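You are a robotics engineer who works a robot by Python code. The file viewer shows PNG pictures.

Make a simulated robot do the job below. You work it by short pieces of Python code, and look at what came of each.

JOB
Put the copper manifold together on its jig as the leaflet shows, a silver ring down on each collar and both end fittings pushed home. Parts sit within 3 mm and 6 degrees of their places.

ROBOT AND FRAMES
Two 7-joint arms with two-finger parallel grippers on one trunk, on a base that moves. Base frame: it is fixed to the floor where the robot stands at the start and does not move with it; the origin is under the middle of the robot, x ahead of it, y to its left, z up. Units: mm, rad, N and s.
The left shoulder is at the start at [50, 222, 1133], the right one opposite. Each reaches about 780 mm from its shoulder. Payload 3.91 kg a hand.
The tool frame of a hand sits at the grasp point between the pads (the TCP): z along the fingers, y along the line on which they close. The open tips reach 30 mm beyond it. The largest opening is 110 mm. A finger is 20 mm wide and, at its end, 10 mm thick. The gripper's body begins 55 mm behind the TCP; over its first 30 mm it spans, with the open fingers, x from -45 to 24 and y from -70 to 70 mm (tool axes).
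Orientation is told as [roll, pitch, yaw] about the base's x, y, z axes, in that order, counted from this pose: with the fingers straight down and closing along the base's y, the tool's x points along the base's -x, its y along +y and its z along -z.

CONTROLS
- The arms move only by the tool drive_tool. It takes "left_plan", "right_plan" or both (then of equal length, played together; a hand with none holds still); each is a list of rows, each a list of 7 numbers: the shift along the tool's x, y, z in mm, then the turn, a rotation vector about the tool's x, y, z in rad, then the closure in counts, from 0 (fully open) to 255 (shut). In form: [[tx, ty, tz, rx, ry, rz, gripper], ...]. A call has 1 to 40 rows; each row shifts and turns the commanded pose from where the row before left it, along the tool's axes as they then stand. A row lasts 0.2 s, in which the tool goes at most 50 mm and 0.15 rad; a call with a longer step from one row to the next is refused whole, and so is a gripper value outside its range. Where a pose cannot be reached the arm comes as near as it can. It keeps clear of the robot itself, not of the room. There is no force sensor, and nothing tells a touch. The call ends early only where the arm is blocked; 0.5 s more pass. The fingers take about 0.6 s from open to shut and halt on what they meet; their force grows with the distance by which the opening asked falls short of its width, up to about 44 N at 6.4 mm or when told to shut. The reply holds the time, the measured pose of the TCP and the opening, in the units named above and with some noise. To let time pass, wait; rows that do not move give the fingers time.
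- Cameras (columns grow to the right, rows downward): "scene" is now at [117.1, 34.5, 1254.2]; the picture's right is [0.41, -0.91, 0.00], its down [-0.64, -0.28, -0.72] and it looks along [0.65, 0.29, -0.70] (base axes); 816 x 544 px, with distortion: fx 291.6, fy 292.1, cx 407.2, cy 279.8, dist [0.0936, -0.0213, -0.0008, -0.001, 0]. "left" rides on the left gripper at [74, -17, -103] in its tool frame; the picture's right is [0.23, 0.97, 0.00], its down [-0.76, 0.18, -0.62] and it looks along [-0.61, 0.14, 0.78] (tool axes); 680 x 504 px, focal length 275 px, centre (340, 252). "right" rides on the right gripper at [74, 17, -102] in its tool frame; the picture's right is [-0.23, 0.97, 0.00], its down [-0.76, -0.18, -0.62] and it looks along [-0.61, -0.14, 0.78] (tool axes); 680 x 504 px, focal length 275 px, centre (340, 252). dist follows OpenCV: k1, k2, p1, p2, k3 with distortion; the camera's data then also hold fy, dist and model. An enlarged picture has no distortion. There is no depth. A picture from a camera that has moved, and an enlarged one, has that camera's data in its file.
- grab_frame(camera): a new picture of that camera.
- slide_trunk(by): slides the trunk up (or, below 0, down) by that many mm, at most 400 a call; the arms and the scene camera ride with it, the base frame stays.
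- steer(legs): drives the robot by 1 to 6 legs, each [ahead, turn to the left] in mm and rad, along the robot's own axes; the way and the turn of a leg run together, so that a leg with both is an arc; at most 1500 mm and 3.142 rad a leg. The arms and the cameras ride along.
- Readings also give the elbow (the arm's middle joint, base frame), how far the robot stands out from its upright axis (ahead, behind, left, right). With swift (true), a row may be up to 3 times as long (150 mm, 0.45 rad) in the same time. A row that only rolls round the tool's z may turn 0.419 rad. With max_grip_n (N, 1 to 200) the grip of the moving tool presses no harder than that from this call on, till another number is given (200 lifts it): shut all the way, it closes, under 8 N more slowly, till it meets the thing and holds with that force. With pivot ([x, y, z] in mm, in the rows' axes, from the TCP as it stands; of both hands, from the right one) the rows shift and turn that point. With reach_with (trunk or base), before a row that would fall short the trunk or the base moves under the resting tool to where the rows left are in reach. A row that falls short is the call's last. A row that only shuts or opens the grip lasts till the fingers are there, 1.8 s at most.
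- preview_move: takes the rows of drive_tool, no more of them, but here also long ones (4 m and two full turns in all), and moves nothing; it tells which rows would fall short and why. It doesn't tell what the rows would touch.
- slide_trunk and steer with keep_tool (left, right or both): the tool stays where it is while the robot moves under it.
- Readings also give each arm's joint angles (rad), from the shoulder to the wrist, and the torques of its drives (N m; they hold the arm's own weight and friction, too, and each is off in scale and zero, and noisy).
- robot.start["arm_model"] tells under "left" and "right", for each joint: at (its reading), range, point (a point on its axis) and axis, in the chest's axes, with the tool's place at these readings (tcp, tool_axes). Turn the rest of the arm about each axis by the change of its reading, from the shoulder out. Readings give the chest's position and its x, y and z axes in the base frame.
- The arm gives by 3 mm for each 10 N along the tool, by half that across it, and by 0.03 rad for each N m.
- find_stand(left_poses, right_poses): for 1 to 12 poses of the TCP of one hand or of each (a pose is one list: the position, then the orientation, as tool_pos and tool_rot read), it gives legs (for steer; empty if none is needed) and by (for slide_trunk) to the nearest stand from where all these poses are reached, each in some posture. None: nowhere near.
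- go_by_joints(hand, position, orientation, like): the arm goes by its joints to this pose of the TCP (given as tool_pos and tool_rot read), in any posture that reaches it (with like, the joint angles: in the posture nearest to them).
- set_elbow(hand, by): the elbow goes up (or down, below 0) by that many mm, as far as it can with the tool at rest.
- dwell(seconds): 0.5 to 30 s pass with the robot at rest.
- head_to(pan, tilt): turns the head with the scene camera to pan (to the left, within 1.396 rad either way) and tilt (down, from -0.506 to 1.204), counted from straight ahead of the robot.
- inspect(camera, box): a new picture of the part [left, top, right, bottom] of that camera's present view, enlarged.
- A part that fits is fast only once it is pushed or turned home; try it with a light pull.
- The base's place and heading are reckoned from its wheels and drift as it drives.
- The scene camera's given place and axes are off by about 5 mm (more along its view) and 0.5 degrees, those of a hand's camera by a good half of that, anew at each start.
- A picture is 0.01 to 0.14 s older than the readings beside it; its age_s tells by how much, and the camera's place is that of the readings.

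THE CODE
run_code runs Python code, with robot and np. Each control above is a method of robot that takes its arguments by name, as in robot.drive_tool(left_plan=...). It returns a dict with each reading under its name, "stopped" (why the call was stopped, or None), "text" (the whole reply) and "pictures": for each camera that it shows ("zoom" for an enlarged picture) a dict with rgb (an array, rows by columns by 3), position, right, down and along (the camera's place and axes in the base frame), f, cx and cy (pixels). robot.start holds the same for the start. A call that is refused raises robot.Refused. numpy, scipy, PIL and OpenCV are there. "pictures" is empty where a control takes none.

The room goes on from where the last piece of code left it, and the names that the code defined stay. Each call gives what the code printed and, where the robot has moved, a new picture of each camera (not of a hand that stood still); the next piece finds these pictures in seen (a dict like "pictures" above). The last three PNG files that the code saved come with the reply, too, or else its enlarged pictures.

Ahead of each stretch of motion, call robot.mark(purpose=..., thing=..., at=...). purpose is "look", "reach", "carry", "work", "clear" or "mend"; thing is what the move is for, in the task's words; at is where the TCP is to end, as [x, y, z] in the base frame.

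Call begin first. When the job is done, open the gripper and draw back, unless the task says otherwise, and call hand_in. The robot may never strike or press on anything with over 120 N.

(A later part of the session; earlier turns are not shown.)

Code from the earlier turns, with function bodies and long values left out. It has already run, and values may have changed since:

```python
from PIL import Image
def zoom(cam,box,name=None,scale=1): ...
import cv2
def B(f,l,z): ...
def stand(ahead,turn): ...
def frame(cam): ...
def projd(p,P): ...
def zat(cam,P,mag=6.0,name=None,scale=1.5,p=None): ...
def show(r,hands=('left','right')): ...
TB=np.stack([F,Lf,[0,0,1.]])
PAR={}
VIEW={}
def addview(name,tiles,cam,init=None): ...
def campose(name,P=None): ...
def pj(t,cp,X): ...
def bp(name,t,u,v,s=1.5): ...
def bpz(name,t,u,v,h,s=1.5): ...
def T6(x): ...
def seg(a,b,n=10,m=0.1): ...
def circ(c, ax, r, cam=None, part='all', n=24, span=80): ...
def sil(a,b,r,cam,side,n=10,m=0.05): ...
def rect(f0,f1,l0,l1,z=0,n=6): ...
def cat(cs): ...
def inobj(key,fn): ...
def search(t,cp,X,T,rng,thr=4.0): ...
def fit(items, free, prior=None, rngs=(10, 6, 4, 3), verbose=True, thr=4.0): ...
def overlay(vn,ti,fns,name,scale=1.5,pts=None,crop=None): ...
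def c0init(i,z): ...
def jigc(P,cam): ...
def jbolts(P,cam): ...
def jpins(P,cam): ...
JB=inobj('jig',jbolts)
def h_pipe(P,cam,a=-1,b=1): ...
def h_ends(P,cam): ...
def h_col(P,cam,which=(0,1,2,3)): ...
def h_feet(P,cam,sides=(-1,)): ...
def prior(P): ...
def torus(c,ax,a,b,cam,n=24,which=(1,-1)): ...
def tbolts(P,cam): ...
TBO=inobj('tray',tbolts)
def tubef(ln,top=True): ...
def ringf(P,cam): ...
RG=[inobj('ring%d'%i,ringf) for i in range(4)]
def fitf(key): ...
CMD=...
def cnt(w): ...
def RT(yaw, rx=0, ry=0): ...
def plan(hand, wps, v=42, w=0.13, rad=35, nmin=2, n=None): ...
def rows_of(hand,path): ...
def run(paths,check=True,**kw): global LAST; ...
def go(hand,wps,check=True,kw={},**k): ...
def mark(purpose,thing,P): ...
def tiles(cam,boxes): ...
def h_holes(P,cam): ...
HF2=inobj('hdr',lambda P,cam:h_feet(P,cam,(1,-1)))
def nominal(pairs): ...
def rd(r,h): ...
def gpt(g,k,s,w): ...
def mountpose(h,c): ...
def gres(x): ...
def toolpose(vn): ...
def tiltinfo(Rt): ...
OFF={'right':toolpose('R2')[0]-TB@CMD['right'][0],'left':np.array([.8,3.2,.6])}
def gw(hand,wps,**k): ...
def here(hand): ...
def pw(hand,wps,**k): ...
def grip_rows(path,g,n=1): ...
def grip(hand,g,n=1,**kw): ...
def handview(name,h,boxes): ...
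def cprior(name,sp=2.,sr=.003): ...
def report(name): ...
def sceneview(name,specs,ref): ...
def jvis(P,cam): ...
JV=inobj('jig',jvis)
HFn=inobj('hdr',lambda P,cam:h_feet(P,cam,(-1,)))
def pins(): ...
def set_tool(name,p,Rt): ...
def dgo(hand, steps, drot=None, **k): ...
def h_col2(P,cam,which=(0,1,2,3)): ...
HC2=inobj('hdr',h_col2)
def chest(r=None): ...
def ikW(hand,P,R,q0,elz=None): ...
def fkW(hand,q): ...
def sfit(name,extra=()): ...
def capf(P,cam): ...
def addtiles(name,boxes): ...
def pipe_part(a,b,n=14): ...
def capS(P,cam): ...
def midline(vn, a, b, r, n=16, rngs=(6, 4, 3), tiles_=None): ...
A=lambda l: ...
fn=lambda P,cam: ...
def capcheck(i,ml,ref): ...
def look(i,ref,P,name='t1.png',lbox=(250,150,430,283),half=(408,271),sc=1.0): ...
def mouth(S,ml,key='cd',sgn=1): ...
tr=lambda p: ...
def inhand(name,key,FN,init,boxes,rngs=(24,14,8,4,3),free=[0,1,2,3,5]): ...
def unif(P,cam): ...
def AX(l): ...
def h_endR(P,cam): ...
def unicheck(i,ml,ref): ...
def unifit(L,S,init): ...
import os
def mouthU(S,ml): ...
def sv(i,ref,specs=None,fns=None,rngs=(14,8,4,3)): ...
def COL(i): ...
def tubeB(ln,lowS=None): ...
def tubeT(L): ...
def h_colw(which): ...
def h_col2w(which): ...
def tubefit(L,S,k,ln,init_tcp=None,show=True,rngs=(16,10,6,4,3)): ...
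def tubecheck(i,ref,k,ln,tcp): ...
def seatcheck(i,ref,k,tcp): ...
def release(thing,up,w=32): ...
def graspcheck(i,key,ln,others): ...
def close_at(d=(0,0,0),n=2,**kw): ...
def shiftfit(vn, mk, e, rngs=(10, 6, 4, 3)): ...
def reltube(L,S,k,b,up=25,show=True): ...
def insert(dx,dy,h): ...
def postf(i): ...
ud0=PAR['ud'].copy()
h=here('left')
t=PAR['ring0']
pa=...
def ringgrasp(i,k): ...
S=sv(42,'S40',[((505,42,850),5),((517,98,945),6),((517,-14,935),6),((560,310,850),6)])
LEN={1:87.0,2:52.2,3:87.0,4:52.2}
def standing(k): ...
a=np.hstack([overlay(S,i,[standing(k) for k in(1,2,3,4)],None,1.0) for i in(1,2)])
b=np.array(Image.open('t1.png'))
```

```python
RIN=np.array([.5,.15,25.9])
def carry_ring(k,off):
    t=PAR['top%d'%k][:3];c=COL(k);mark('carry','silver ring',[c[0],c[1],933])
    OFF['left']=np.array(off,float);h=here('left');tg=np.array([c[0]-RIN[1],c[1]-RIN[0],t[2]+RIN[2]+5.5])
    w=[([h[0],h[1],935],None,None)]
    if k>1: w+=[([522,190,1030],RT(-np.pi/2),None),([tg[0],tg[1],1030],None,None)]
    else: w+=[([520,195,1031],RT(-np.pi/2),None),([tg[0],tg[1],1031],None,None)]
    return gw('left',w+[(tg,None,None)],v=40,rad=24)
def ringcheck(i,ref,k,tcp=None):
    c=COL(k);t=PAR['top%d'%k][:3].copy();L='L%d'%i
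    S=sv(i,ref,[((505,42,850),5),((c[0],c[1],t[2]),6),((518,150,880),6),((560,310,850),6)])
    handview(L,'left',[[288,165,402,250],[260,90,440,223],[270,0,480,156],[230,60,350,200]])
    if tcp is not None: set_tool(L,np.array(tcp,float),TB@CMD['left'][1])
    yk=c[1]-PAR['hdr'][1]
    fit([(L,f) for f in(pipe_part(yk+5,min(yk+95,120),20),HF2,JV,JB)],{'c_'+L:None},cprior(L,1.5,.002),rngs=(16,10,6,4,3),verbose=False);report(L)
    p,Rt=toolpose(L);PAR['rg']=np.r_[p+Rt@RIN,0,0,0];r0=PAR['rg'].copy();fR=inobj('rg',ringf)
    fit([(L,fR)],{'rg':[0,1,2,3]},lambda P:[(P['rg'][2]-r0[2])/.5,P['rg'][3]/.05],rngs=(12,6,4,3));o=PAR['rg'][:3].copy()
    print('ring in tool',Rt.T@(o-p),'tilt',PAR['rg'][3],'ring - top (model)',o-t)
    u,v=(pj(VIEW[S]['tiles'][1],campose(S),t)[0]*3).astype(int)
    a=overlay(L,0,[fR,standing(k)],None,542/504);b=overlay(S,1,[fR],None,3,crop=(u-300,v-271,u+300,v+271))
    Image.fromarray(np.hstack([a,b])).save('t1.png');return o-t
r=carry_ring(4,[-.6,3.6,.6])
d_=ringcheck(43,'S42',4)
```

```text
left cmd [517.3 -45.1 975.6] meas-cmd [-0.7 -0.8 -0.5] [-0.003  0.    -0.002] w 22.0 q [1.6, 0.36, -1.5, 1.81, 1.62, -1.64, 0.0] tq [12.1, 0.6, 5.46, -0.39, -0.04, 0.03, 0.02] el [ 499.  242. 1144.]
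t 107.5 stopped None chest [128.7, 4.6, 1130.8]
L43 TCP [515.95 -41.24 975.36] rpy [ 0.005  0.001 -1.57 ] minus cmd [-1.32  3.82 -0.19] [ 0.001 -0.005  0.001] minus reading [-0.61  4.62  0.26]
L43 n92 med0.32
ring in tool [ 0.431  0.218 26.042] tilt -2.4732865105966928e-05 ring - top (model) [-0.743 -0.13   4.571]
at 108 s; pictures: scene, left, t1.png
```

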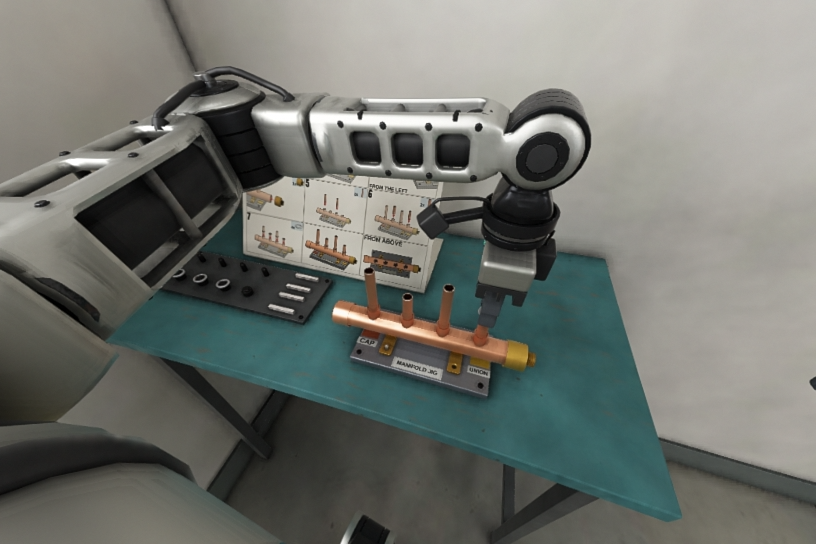

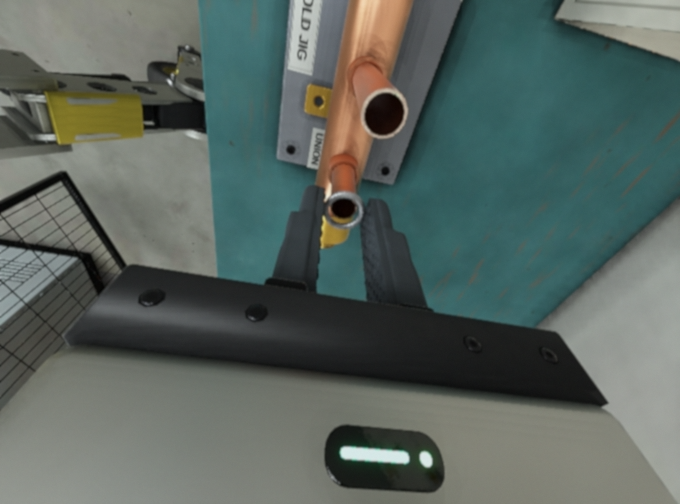

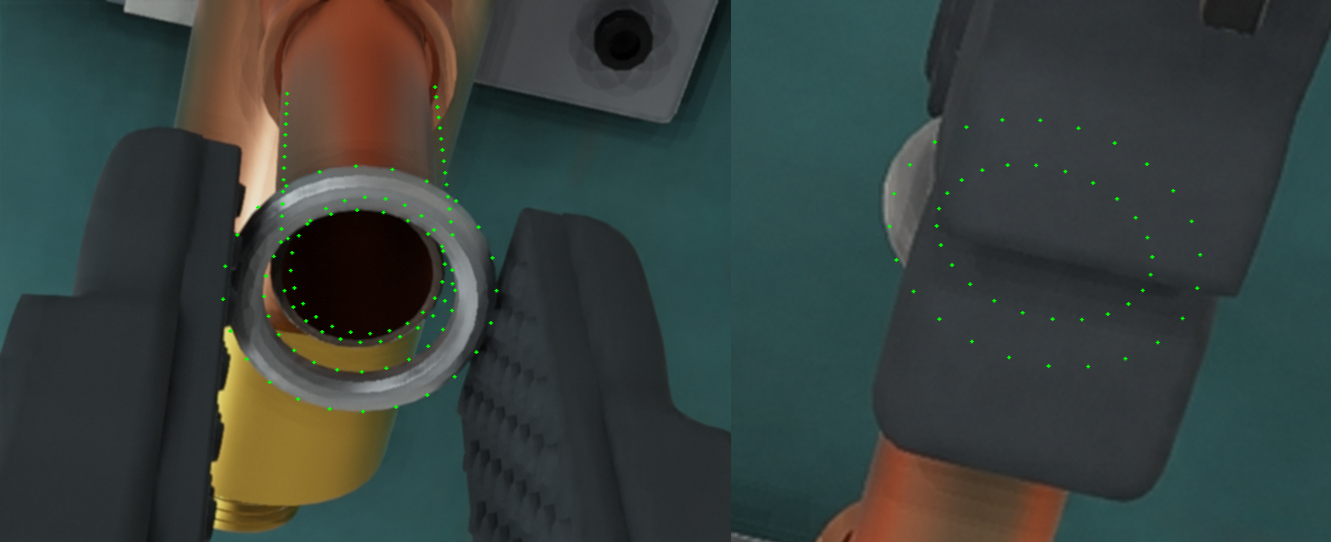

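```python
PAR['ri']=np.array([6.5])
def standing2(k,lo=16,hi=2):
    def f(P,cam):
        t=P['top%d'%k];b=np.r_[t[3:5],COL(k)[2]-11.6];ax=t[:3]-b;ax/=np.linalg.norm(ax);r_=P['ud'][0]
        return cat([sil(b+ax*lo,t[:3]-ax*hi,r_,cam,s,14) for s in(1,-1)]+[circ(t[:3],ax,P['ri'][0],cam,'all',36)])
    return f
def topfit(L,Sref,k,freeri=False):
    c=COL(k);key='top%d'%k
    fr={key:None}
    if freeri: fr['ri']=None
    fit([(L,standing2(k,16,14)),(Sref,standing2(k))],fr,lambda P:np.r_[(P[key][3:5]-c[:2])/.5],rngs=(14,8,5,3))
    t=PAR[key];o=PAR['rg'][:3];print('top',t-np.r_[c[:2],0,c[:2]],PAR['ri'],'ring - top',o-t[:3],'ring - collar',o-c)
    a=overlay(L,0,[inobj('rg',ringf),standing2(k,16,14)],'t1.png',1.0);return o-t[:3],o-c
d_,dc=topfit('L43','S42',4,True)
```

```text
L43 n139 med0.53 | S42 n127 med0.32
top [ -0.66    0.463 947.065  -0.245   0.312] [6.255] ring - top [ 0.133 -0.29   2.258] ring - collar [-0.527  0.173 45.182]
at 108 s; pictures: t1.png
```

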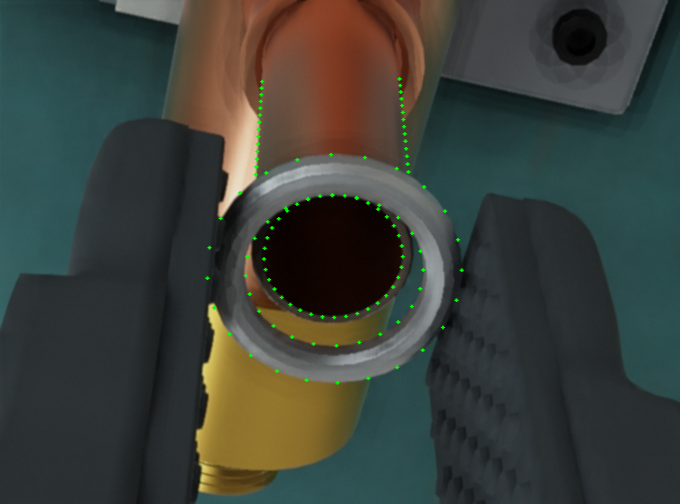

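```python
r=dgo('left',[[0,0,-12]],v=3)
def ringshot(name='t1.png',k=None):
    a=zoom('left',[288,165,402,250]);b=zat('scene',TB.T@(COL(k)+[0,0,25]),6)
    Image.fromarray(np.hstack([cv2.resize(a['rgb'],(731,542)),b['rgb']])).save(name)
ringshot(k=4)
```

```text
left cmd [517.3 -45.1 963.6] meas-cmd [-0.7 -1.4 -0.3] [-0.003 -0.002 -0.002] w 22.0 q [1.58, 0.36, -1.51, 1.81, 1.6, -1.63, 0.0] tq [12.38, 0.48, 5.6, -0.27, 0.06, -0.11, -0.01] el [ 496.  240. 1137.]
t 109.2 stopped None chest [128.7, 4.5, 1130.8]
at 109 s; pictures: scene, left, t1.png
```

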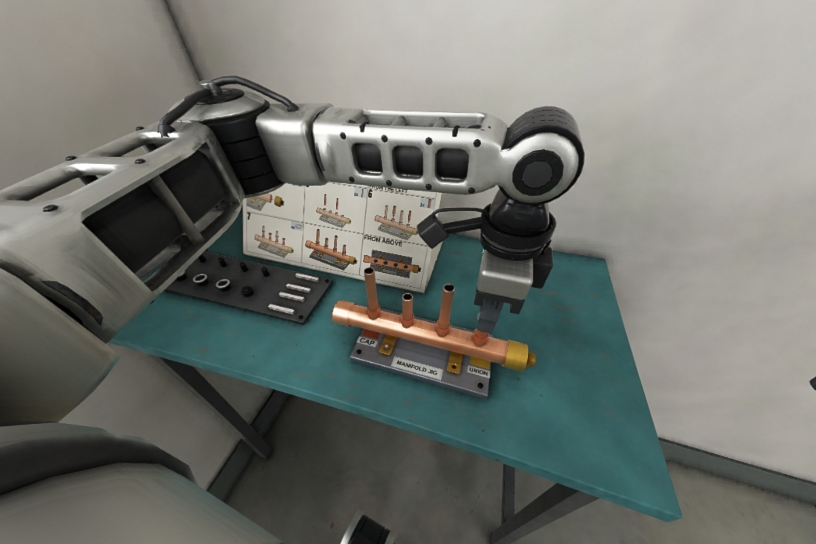

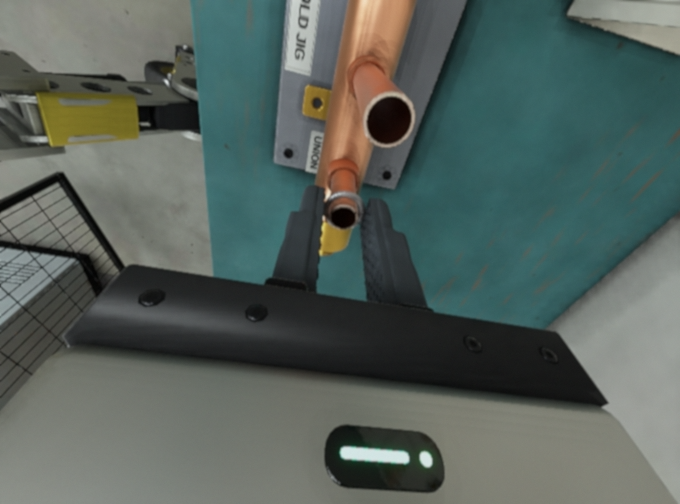

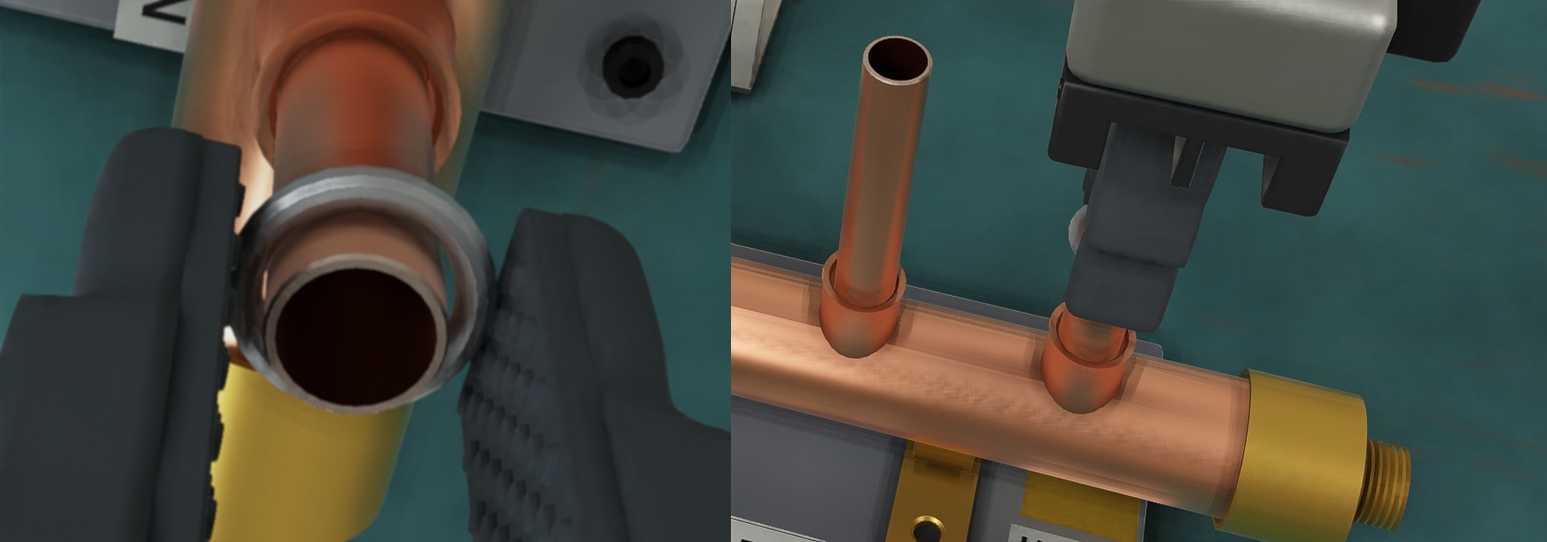

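```python
def finish_ring(dz,nxt,yaw=-np.pi/2,off=(-.8,2.9,1.0),k=4):
    r=dgo('left',[[0,0,-dz]],v=9)
    release('silver ring',1030,36)
    ringshot('t2.png',k)
    if nxt is None: return
    OFF['left']=np.array(off,float);h=here('left');t=PAR['ring%d'%nxt]
    mark('reach','silver ring',[t[0],t[1],870.3])
    w=[([h[0],h[1],1036],None,None)]
    if k>1: w+=[([524,175,1030],None,None)]
    else: w+=[([524,200,1030],None,None)]
    pa=pw('left',w+[([t[0],t[1],950],RT(yaw),cnt(34)),([t[0],t[1],870.0],None,None)],v=42,rad=25)
    return run({'left':pa})
r=finish_ring(28.5,1,k=4)
rin=ringgrasp(44,1)
z_=zat('scene',TB.T@np.array([517,-14,925.]),6,'t3.png',1.0)
```

```text
left cmd [517.3 -45.1 935.1] meas-cmd [-1.2 -1.4 -0.9] [-0.003  0.    -0.002] w 22.0 q [1.53, 0.37, -1.55, 1.81, 1.54, -1.58, 0.0] tq [11.8, 0.13, 5.23, -0.11, -0.06, 0.04, 0.0] el [ 501.  242. 1121.]
t 110.7 stopped None chest [128.7, 4.6, 1130.8]
left cmd [517.3 -45.1 935.1] meas-cmd [-1.2 -1.4 -1.1] [-0.003  0.    -0.002] w 36.3 q [1.53, 0.37, -1.55, 1.81, 1.54, -1.58, 0.0] tq [12.1, -0.05, 5.42, -0.28, 0.03, -0.04, -0.01] el [ 501.  242. 1121.]
t 111.2 stopped None chest [128.7, 4.6, 1130.8]
left cmd [538.1 442.3 869. ] meas-cmd [-1.5  0.  -1.3] [-0.004 -0.002 -0.001] w 36.3 q [1.24, 1.58, -1.49, 1.67, 1.55, -1.32, -1.35] tq [5.41, 3.63, 5.29, -0.2, -0.08, -0.02, 0.04] el [ 257.  485. 1128.]
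t 115.6 stopped None chest [128.0, 3.9, 1131.6]
L44 n96 med0.31
ring in tool [ 0.458 -0.932 24.59 ] table offset [ -0.932   0.458 -24.59 ]
at 116 s; pictures: scene, left, t2.png, t1.png, t3.png
```

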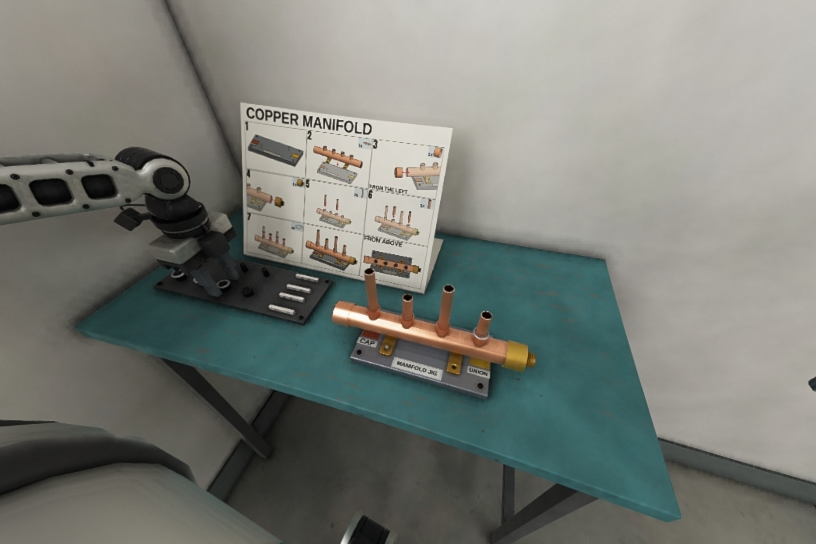

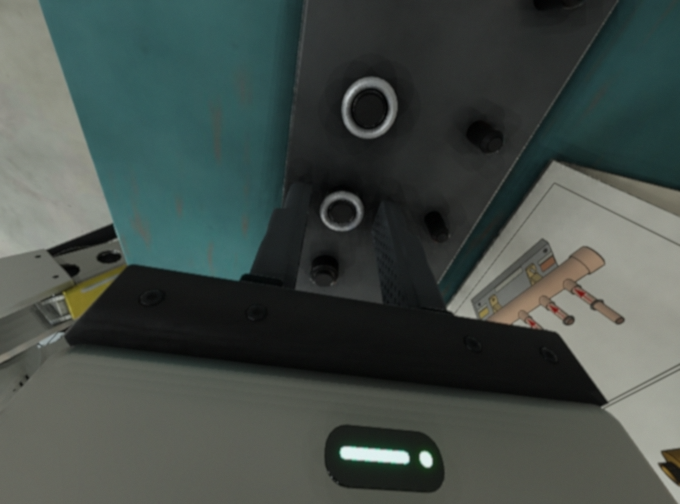

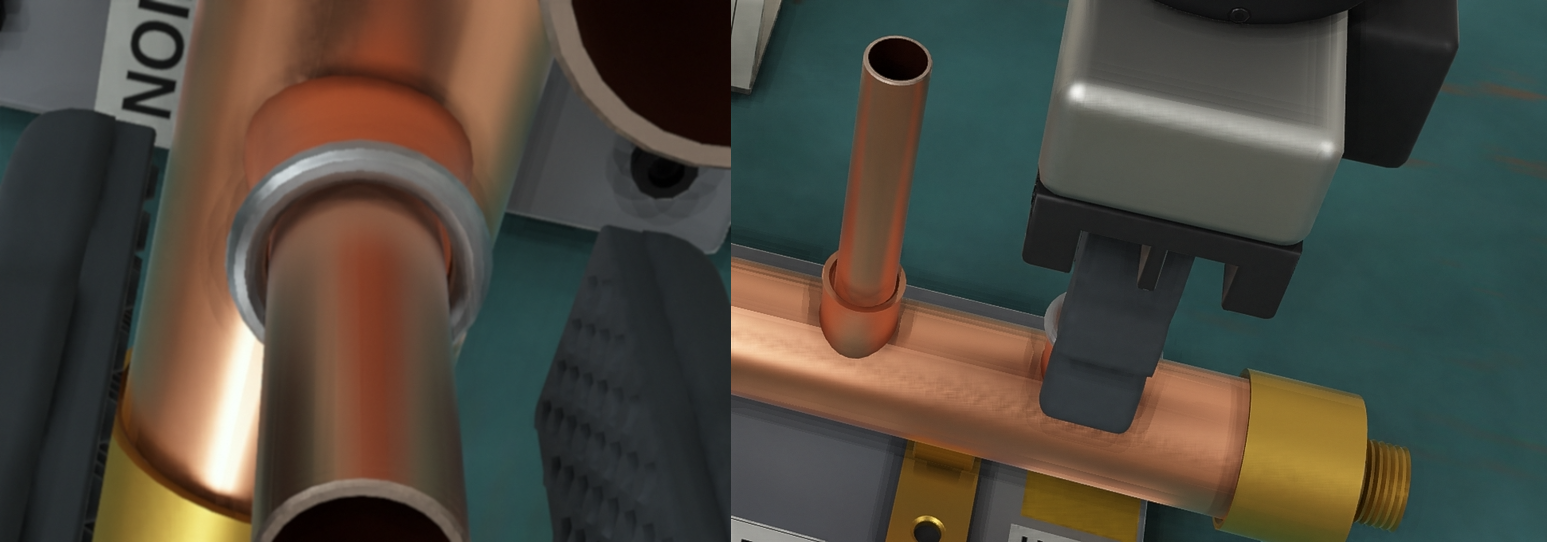

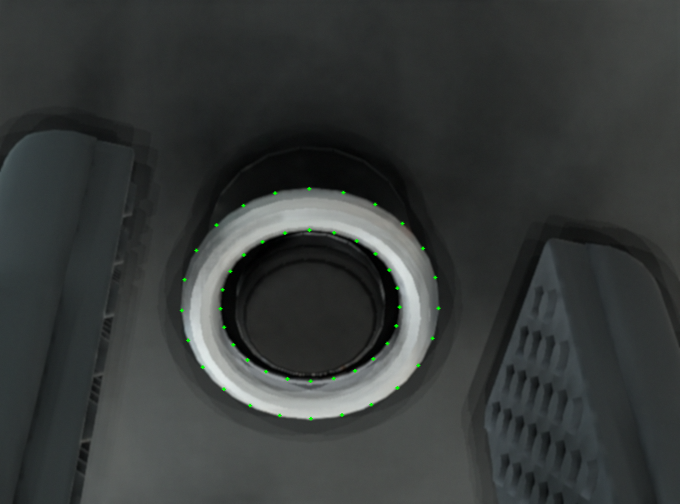

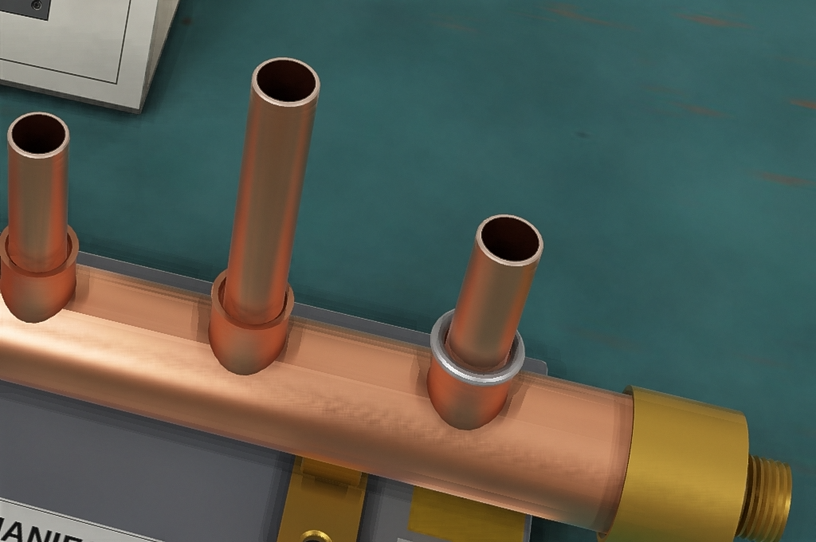

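```python
close_at([-.6,0,0],max_grip_n=15)
rin=ringgrasp(45,1);RIN=rin.copy();RIN[2]-=.1
for k in(1,2,3): PAR['top%d'%k][2]+=1.3
S=sv(45,'S43',[((505,42,850),5),((517,98,945),6),((517,-14,935),6),((560,310,850),6)])
for k in(1,2,3):
    c=COL(k);z0=PAR['top%d'%k][2]
    fit([(S,standing2(k))],{'top%d'%k:None},lambda P:np.r_[(P['top%d'%k][3:5]-c[:2])/.3,(P['top%d'%k][2]-z0)/.5,(P['top%d'%k][:2]-P['top%d'%k][3:5])/.5],rngs=(8,4,3),verbose=False);print(k,PAR['top%d'%k]-np.r_[c[:2],0,c[:2]])
r=carry_ring(3,[-1.0,3.6,.3])
d_=ringcheck(46,'S45',3)
```

```text
left cmd [537.5 442.3 869. ] meas-cmd [-2.  -1.  -0.4] [-0.003  0.    -0.003] w 22.0 q [1.24, 1.58, -1.49, 1.67, 1.55, -1.32, -1.35] tq [5.87, 4.08, 5.33, -0.46, -0.02, -0.03, 0.0] el [ 256.  486. 1127.]
t 117.2 stopped None chest [128.0, 3.9, 1131.6]
L45 n92 med0.35
ring in tool [ 0.9    0.192 24.388] table offset [  0.192   0.9   -24.388]
1 [  0.42    0.141 981.513   0.157   0.14 ]
2 [ -0.159   0.047 946.484   0.069   0.223]
3 [  0.162  -0.5   981.247   0.233  -0.34 ]
left cmd [ 517.6   10.1 1010.7] meas-cmd [-2.   0.4 -1.5] [-0.001  0.    -0.003] w 22.0 q [1.63, 0.54, -1.4, 1.92, 1.69, -1.74, -0.04] tq [11.23, 0.51, 5.23, -1.3, -0.05, 0.04, -0.05] el [ 485.  293. 1149.]
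t 120.8 stopped None chest [128.0, 4.8, 1130.3]
L46 TCP [ 515.66   13.88 1009.48] rpy [ 0.004  0.001 -1.57 ] minus cmd [-1.96  3.77 -1.25] [ 0.001 -0.004  0.001] minus reading [0.07 3.33 0.28]
L46 n89 med0.28
ring in tool [ 0.84   0.185 24.304] tilt 0.003566808165738883 ring - top (model) [-1.022  0.626  3.933]
at 121 s; pictures: scene, left, t1.png
```

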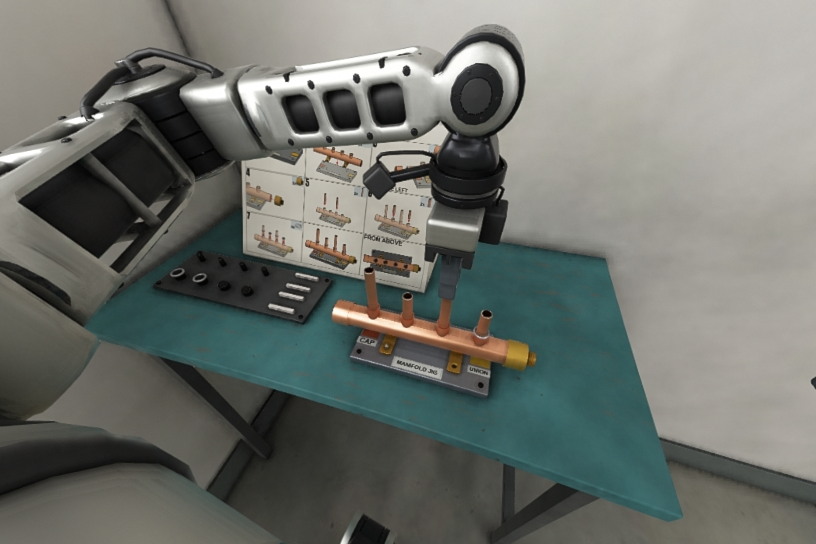

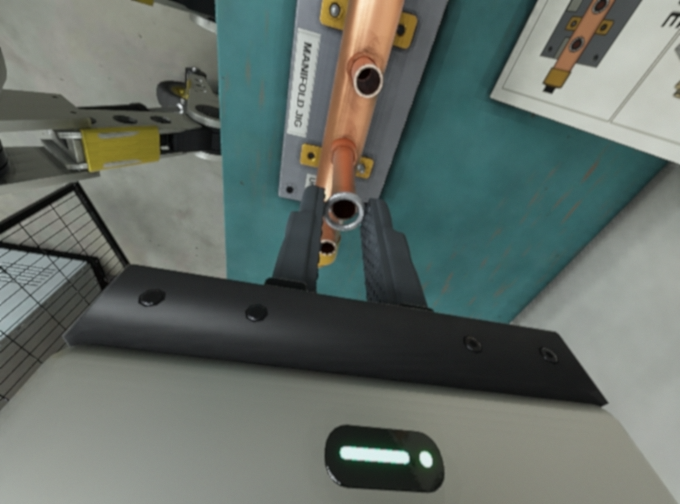

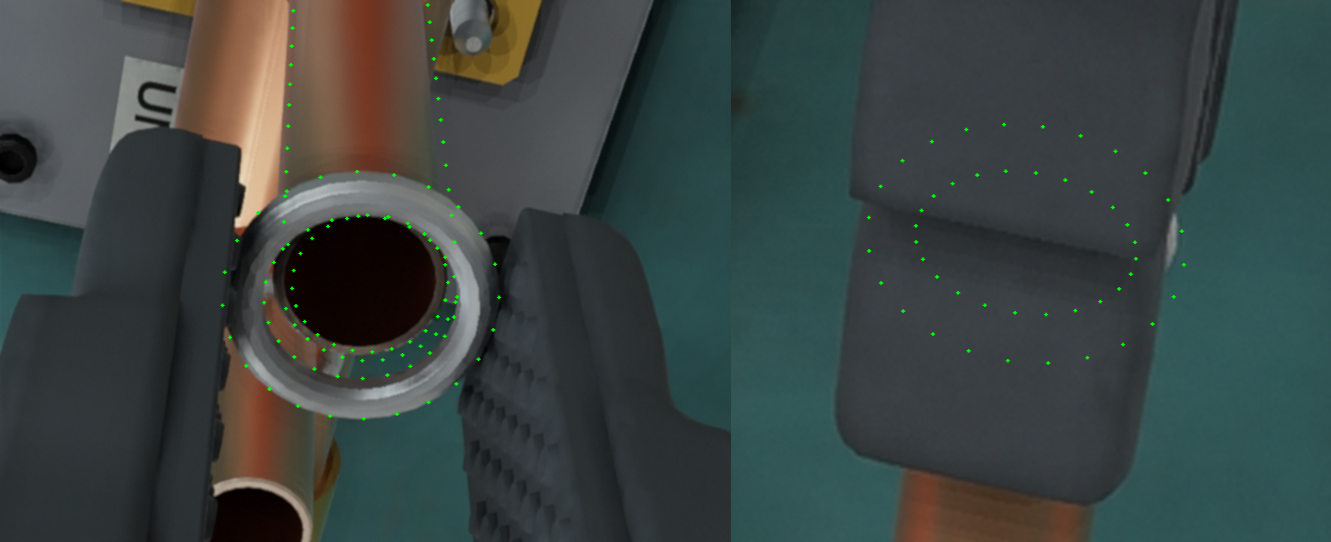

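```python
def standing3(k):
    def f(P,cam):
        t=P['top%d'%k];b=np.r_[t[3:5],COL(k)[2]-11.6];ax=t[:3]-b;ax/=np.linalg.norm(ax);r_=P['ud'][0]
        return cat([sil(b+ax*16,t[:3]-ax*16,r_,cam,s,14) for s in(1,-1)]+[circ(t[:3],ax,P['ri'][0],cam,'far',30,105)])
    return f
def topfit(L,Sref,k):
    c=COL(k);key='top%d'%k
    fit([(L,standing3(k)),(Sref,standing2(k))],{key:None},lambda P:np.r_[(P[key][3:5]-c[:2])/.5],rngs=(14,8,5,3))
    t=PAR[key];o=PAR['rg'][:3];print('top',t-np.r_[c[:2],0,c[:2]],'ring - top',o-t[:3],'ring - collar',o-c)
    a=overlay(L,0,[inobj('rg',ringf),standing3(k)],'t2.png',1.0);return o-t[:3],o-c
d_,dc=topfit('L46','S45',3)
```

```text
L46 n130 med0.40 | S45 n153 med0.96
top [ -0.743  -0.218 981.644  -0.053  -0.657] ring - top [-0.118  0.344  3.536] ring - collar [-0.861  0.126 81.039]
at 121 s; pictures: t2.png
```

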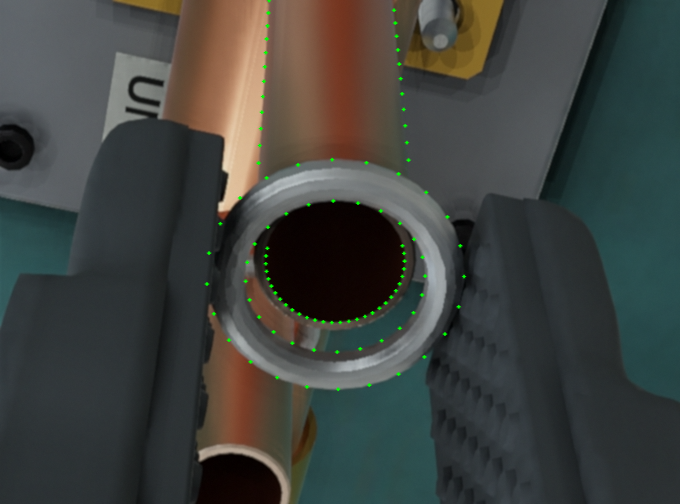

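```python
r=dgo('left',[[0,-.4,-1],[0,-.4,-12]],v=3,rad=.5)
ringshot(k=3)
```

```text
left cmd [517.6   9.7 998.7] meas-cmd [-2.1  0.6 -1. ] [-0.003  0.    -0.003] w 22.0 q [1.61, 0.55, -1.42, 1.93, 1.66, -1.72, -0.04] tq [11.25, 0.09, 5.08, -0.85, -0.02, 0.0, 0.01] el [ 483.  293. 1144.]
t 122.3 stopped None chest [128.0, 4.8, 1130.3]
at 122 s; pictures: scene, left, t1.png
```

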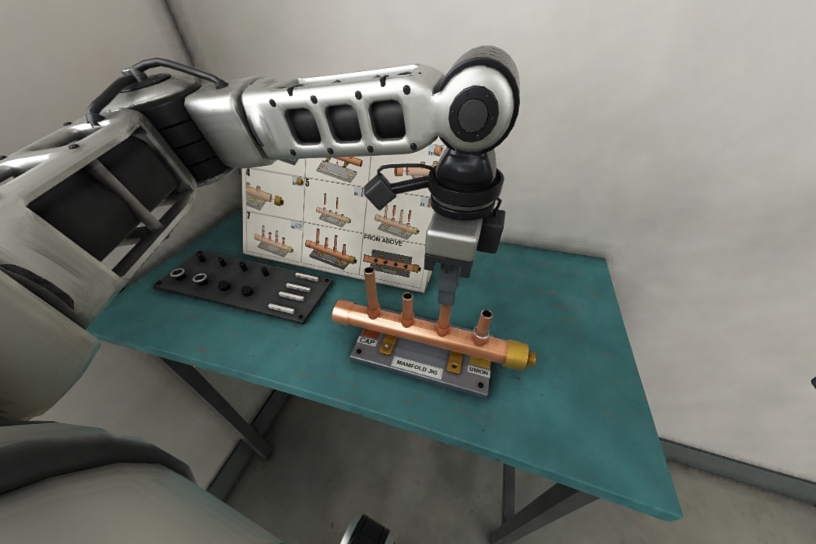

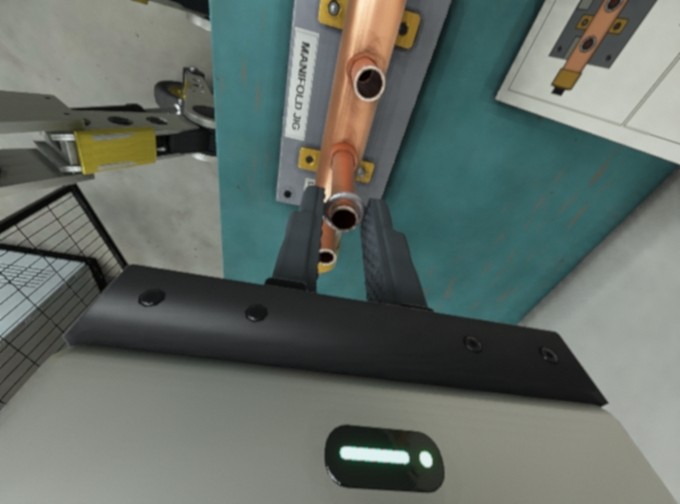

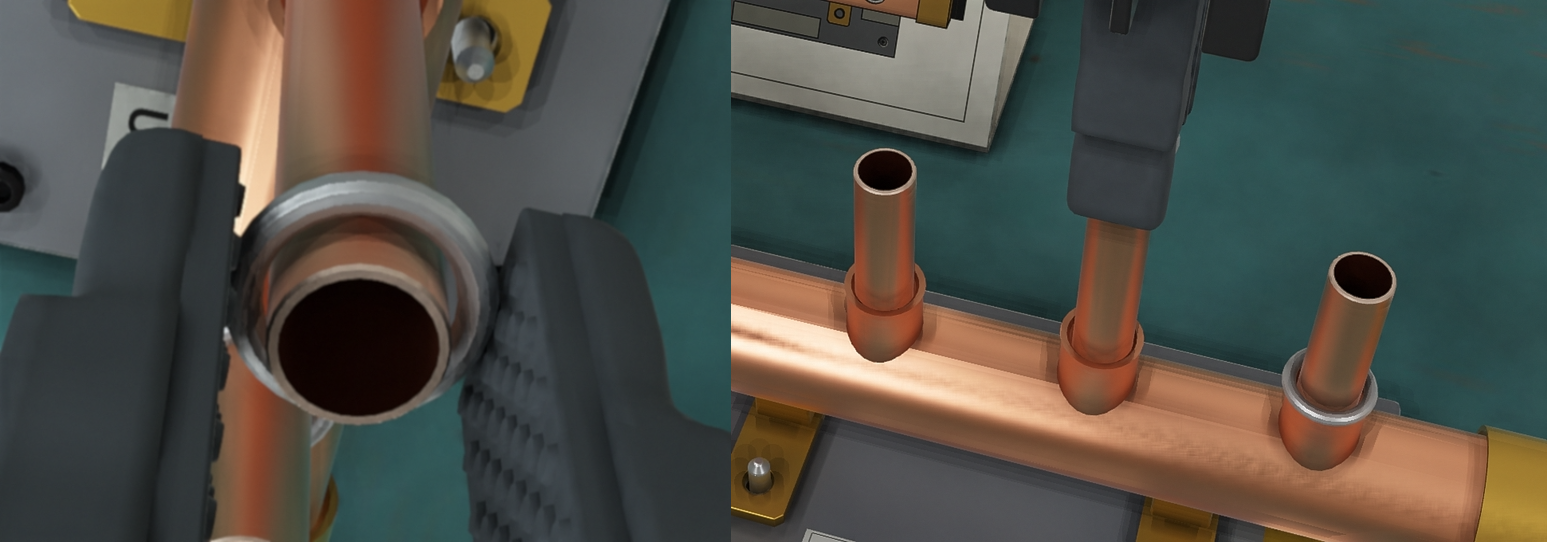

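```python
r=finish_ring(62.3,2,off=(-.3,2.6,1.0),k=3)
rin=ringgrasp(47,2);os.remove('t2.png')
z_=zat('scene',TB.T@np.array([517,20,930.]),5.5,'t3.png',1.0)
```

```text
left cmd [517.6   9.7 936.4] meas-cmd [-0.3  0.1 -2.4] [-0.003  0.    -0.003] w 22.0 q [1.48, 0.55, -1.49, 1.95, 1.52, -1.62, -0.05] tq [12.0, -0.29, 5.4, -0.45, 0.1, -0.13, 0.0] el [ 485.  296. 1108.]
t 124.6 stopped None chest [128.0, 4.8, 1130.3]
left cmd [517.6   9.7 936.4] meas-cmd [-0.3 -0.1 -2.3] [-0.003  0.    -0.003] w 36.2 q [1.48, 0.55, -1.49, 1.95, 1.52, -1.62, -0.05] tq [11.36, -0.02, 5.22, -0.06, 0.03, -0.04, -0.01] el [ 485.  296. 1108.]
t 125.1 stopped None chest [128.0, 4.8, 1130.3]
left cmd [537.6 492.5 869. ] meas-cmd [-2.4 -0.9 -2. ] [-0.005  0.005  0.001] w 34.5 q [1.2, 1.59, -1.46, 1.51, 1.6, -1.32, -1.52] tq [5.45, 4.69, 5.22, -0.59, -0.06, -0.01, 0.03] el [ 255.  486. 1125.]
t 129.1 stopped None chest [128.0, 5.4, 1132.1]
L47 n96 med0.32
ring in tool [ 0.699  0.055 24.181] table offset [  0.055   0.699 -24.181]
at 129 s; pictures: scene, left, t1.png, t3.png
```

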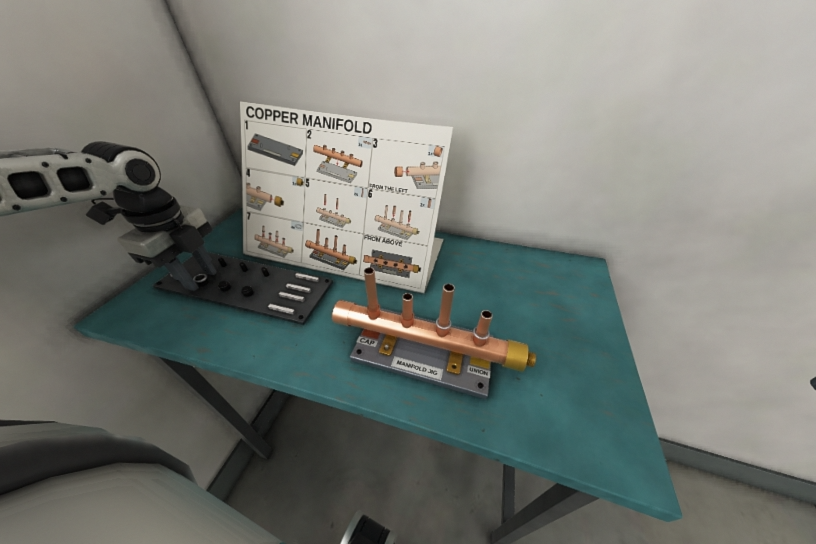

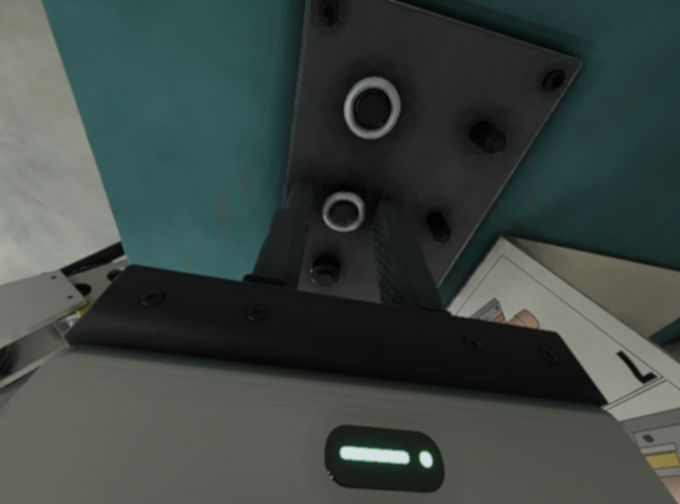

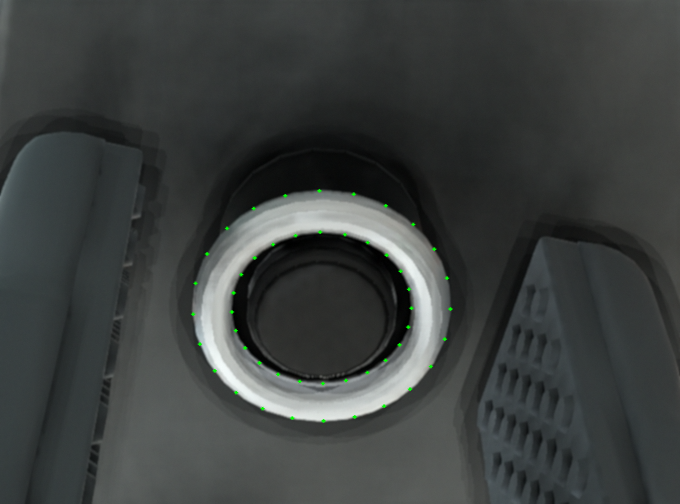

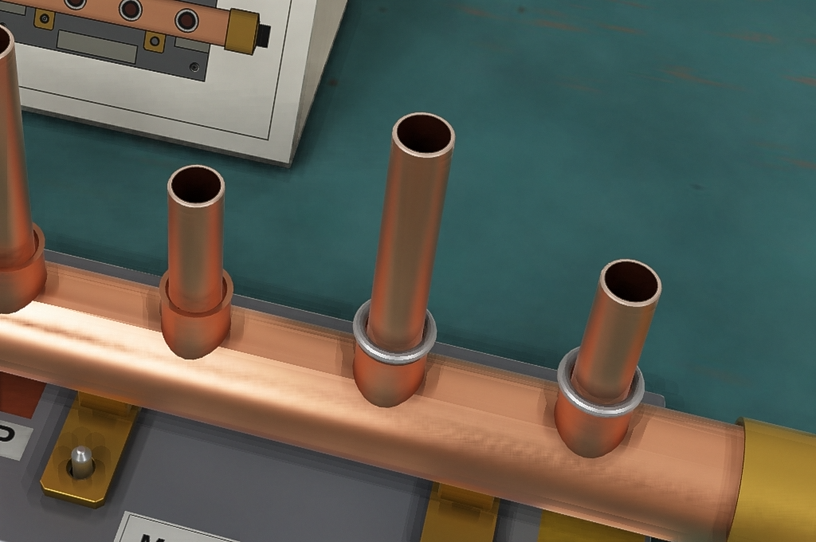

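```python
close_at(max_grip_n=15)
rin=ringgrasp(48,2);RIN=rin.copy();RIN[2]-=.1
S=sv(48,'S46',[((505,42,850),5),((517,98,945),6),((517,-14,935),6),((560,310,850),6)])
fit([(S,f) for f in(pipe_part(-120,120,24),HFn,h_col2w((0,1)))],{'hdr':[0,1,5]},rngs=(6,4,3),verbose=False);print(PAR['hdr'])
r=carry_ring(2,[-.8,3.2,-.3])
d_=ringcheck(49,'S48',2)
d_,dc=topfit('L49','S48',2)
```

```text
left cmd [537.6 492.5 869. ] meas-cmd [-2.6 -0.8 -2. ] [-0.003 -0.003  0.001] w 22.0 q [1.2, 1.6, -1.46, 1.52, 1.6, -1.31, -1.52] tq [5.5, 4.29, 5.2, -0.81, -0.01, -0.02, 0.0] el [ 257.  486. 1128.]
t 130.7 stopped None chest [127.9, 5.4, 1132.1]
L48 n93 med0.37
ring in tool [ 0.662  0.197 24.169] table offset [  0.197   0.662 -24.169]
[516.818  42.394 871.758   0.      0.      0.   ]
left cmd [517.4  66.3 976.4] meas-cmd [-0.5 -0.6 -2.8] [ 0.     0.003 -0.   ] w 22.0 q [1.54, 0.74, -1.42, 2.05, 1.61, -1.7, -0.13] tq [10.66, 0.6, 5.04, -0.36, -0.02, 0.02, 0.01] el [ 459.  346. 1131.]
t 134.5 stopped None chest [128.6, 5.3, 1131.5]
L49 TCP [515.91  69.44 976.51] rpy [ 0.006 -0.003 -1.569] minus cmd [-1.51  3.12  0.15] [-0.003 -0.006  0.002] minus reading [-1.    3.77  2.91]
L49 n85 med0.30
ring in tool [ 0.637  0.18  24.031] tilt 0.002024039438435267 ring - top (model) [-0.406 -0.211  5.992]
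L49 n135 med0.37 | S48 n175 med0.22
top [ -0.749  -0.057 947.127  -0.513   0.158] ring - top [ 0.163 -0.107  5.349] ring - collar [-0.586 -0.165 48.335]
at 135 s; pictures: scene, left, t1.png, t2.png
```

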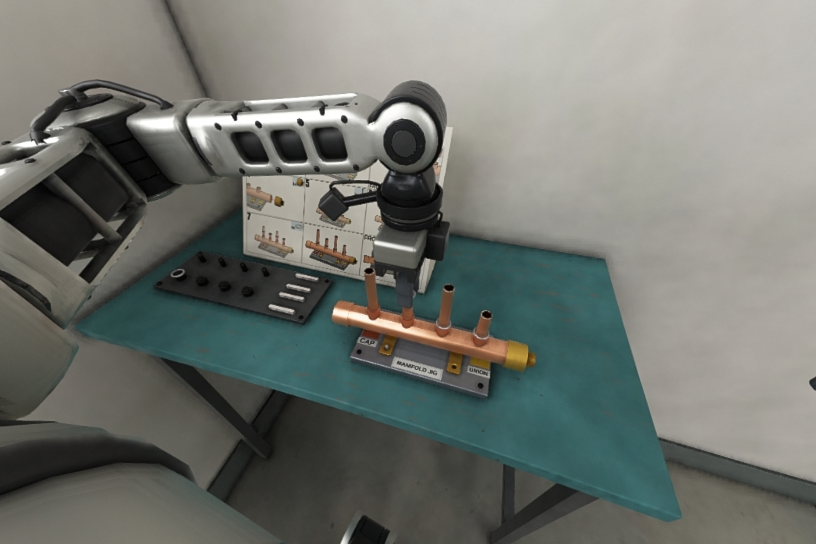

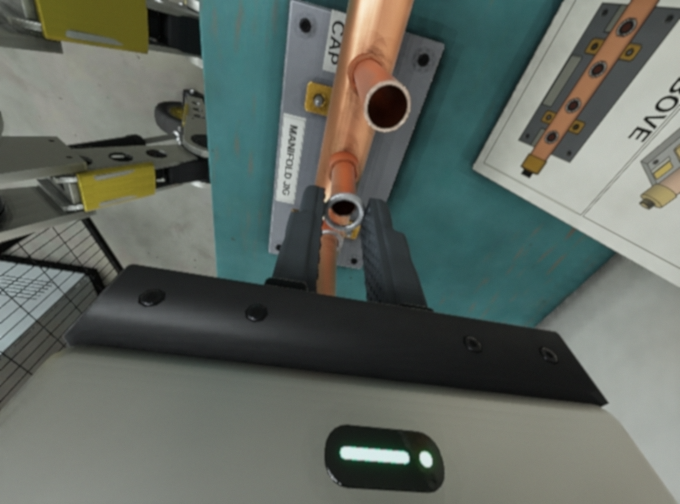

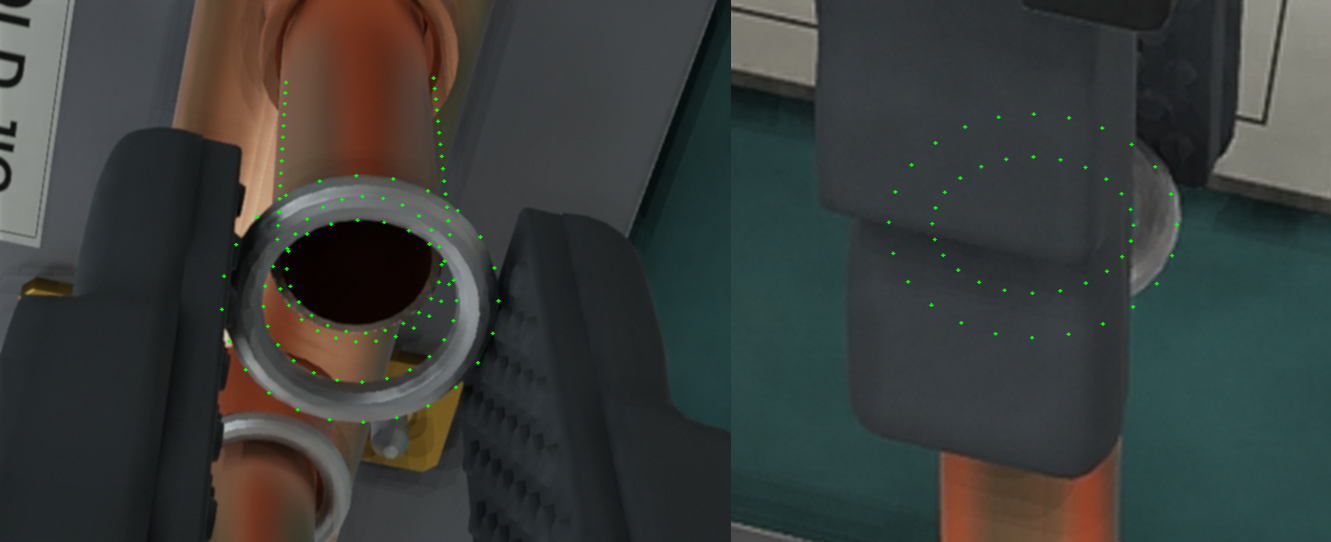

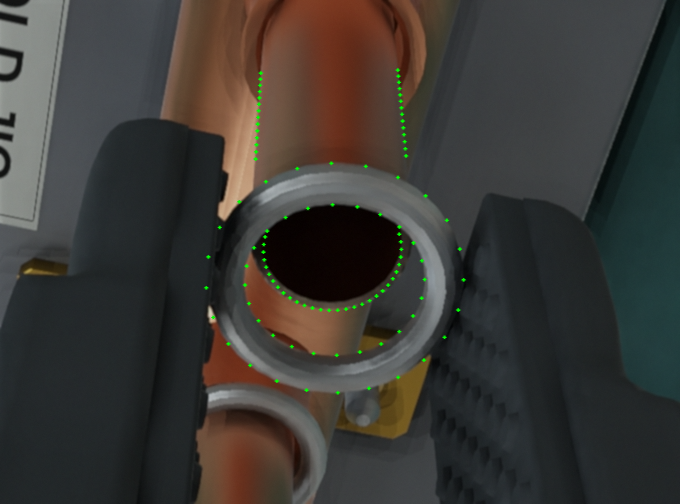

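```python
r=dgo('left',[[0,.2,-1],[0,.2,-14]],v=3.2,rad=.5)
ringshot(k=2)
```

```text
left cmd [517.4  66.5 962.4] meas-cmd [ 0.3 -1.   0. ] [-0.002  0.003  0.001] w 22.0 q [1.52, 0.74, -1.44, 2.05, 1.58, -1.67, -0.13] tq [10.11, -0.07, 4.59, -0.5, -0.12, -0.02, 0.04] el [ 459.  344. 1123.]
t 136.3 stopped None chest [128.6, 5.2, 1131.5]
at 136 s; pictures: scene, left, t1.png
```

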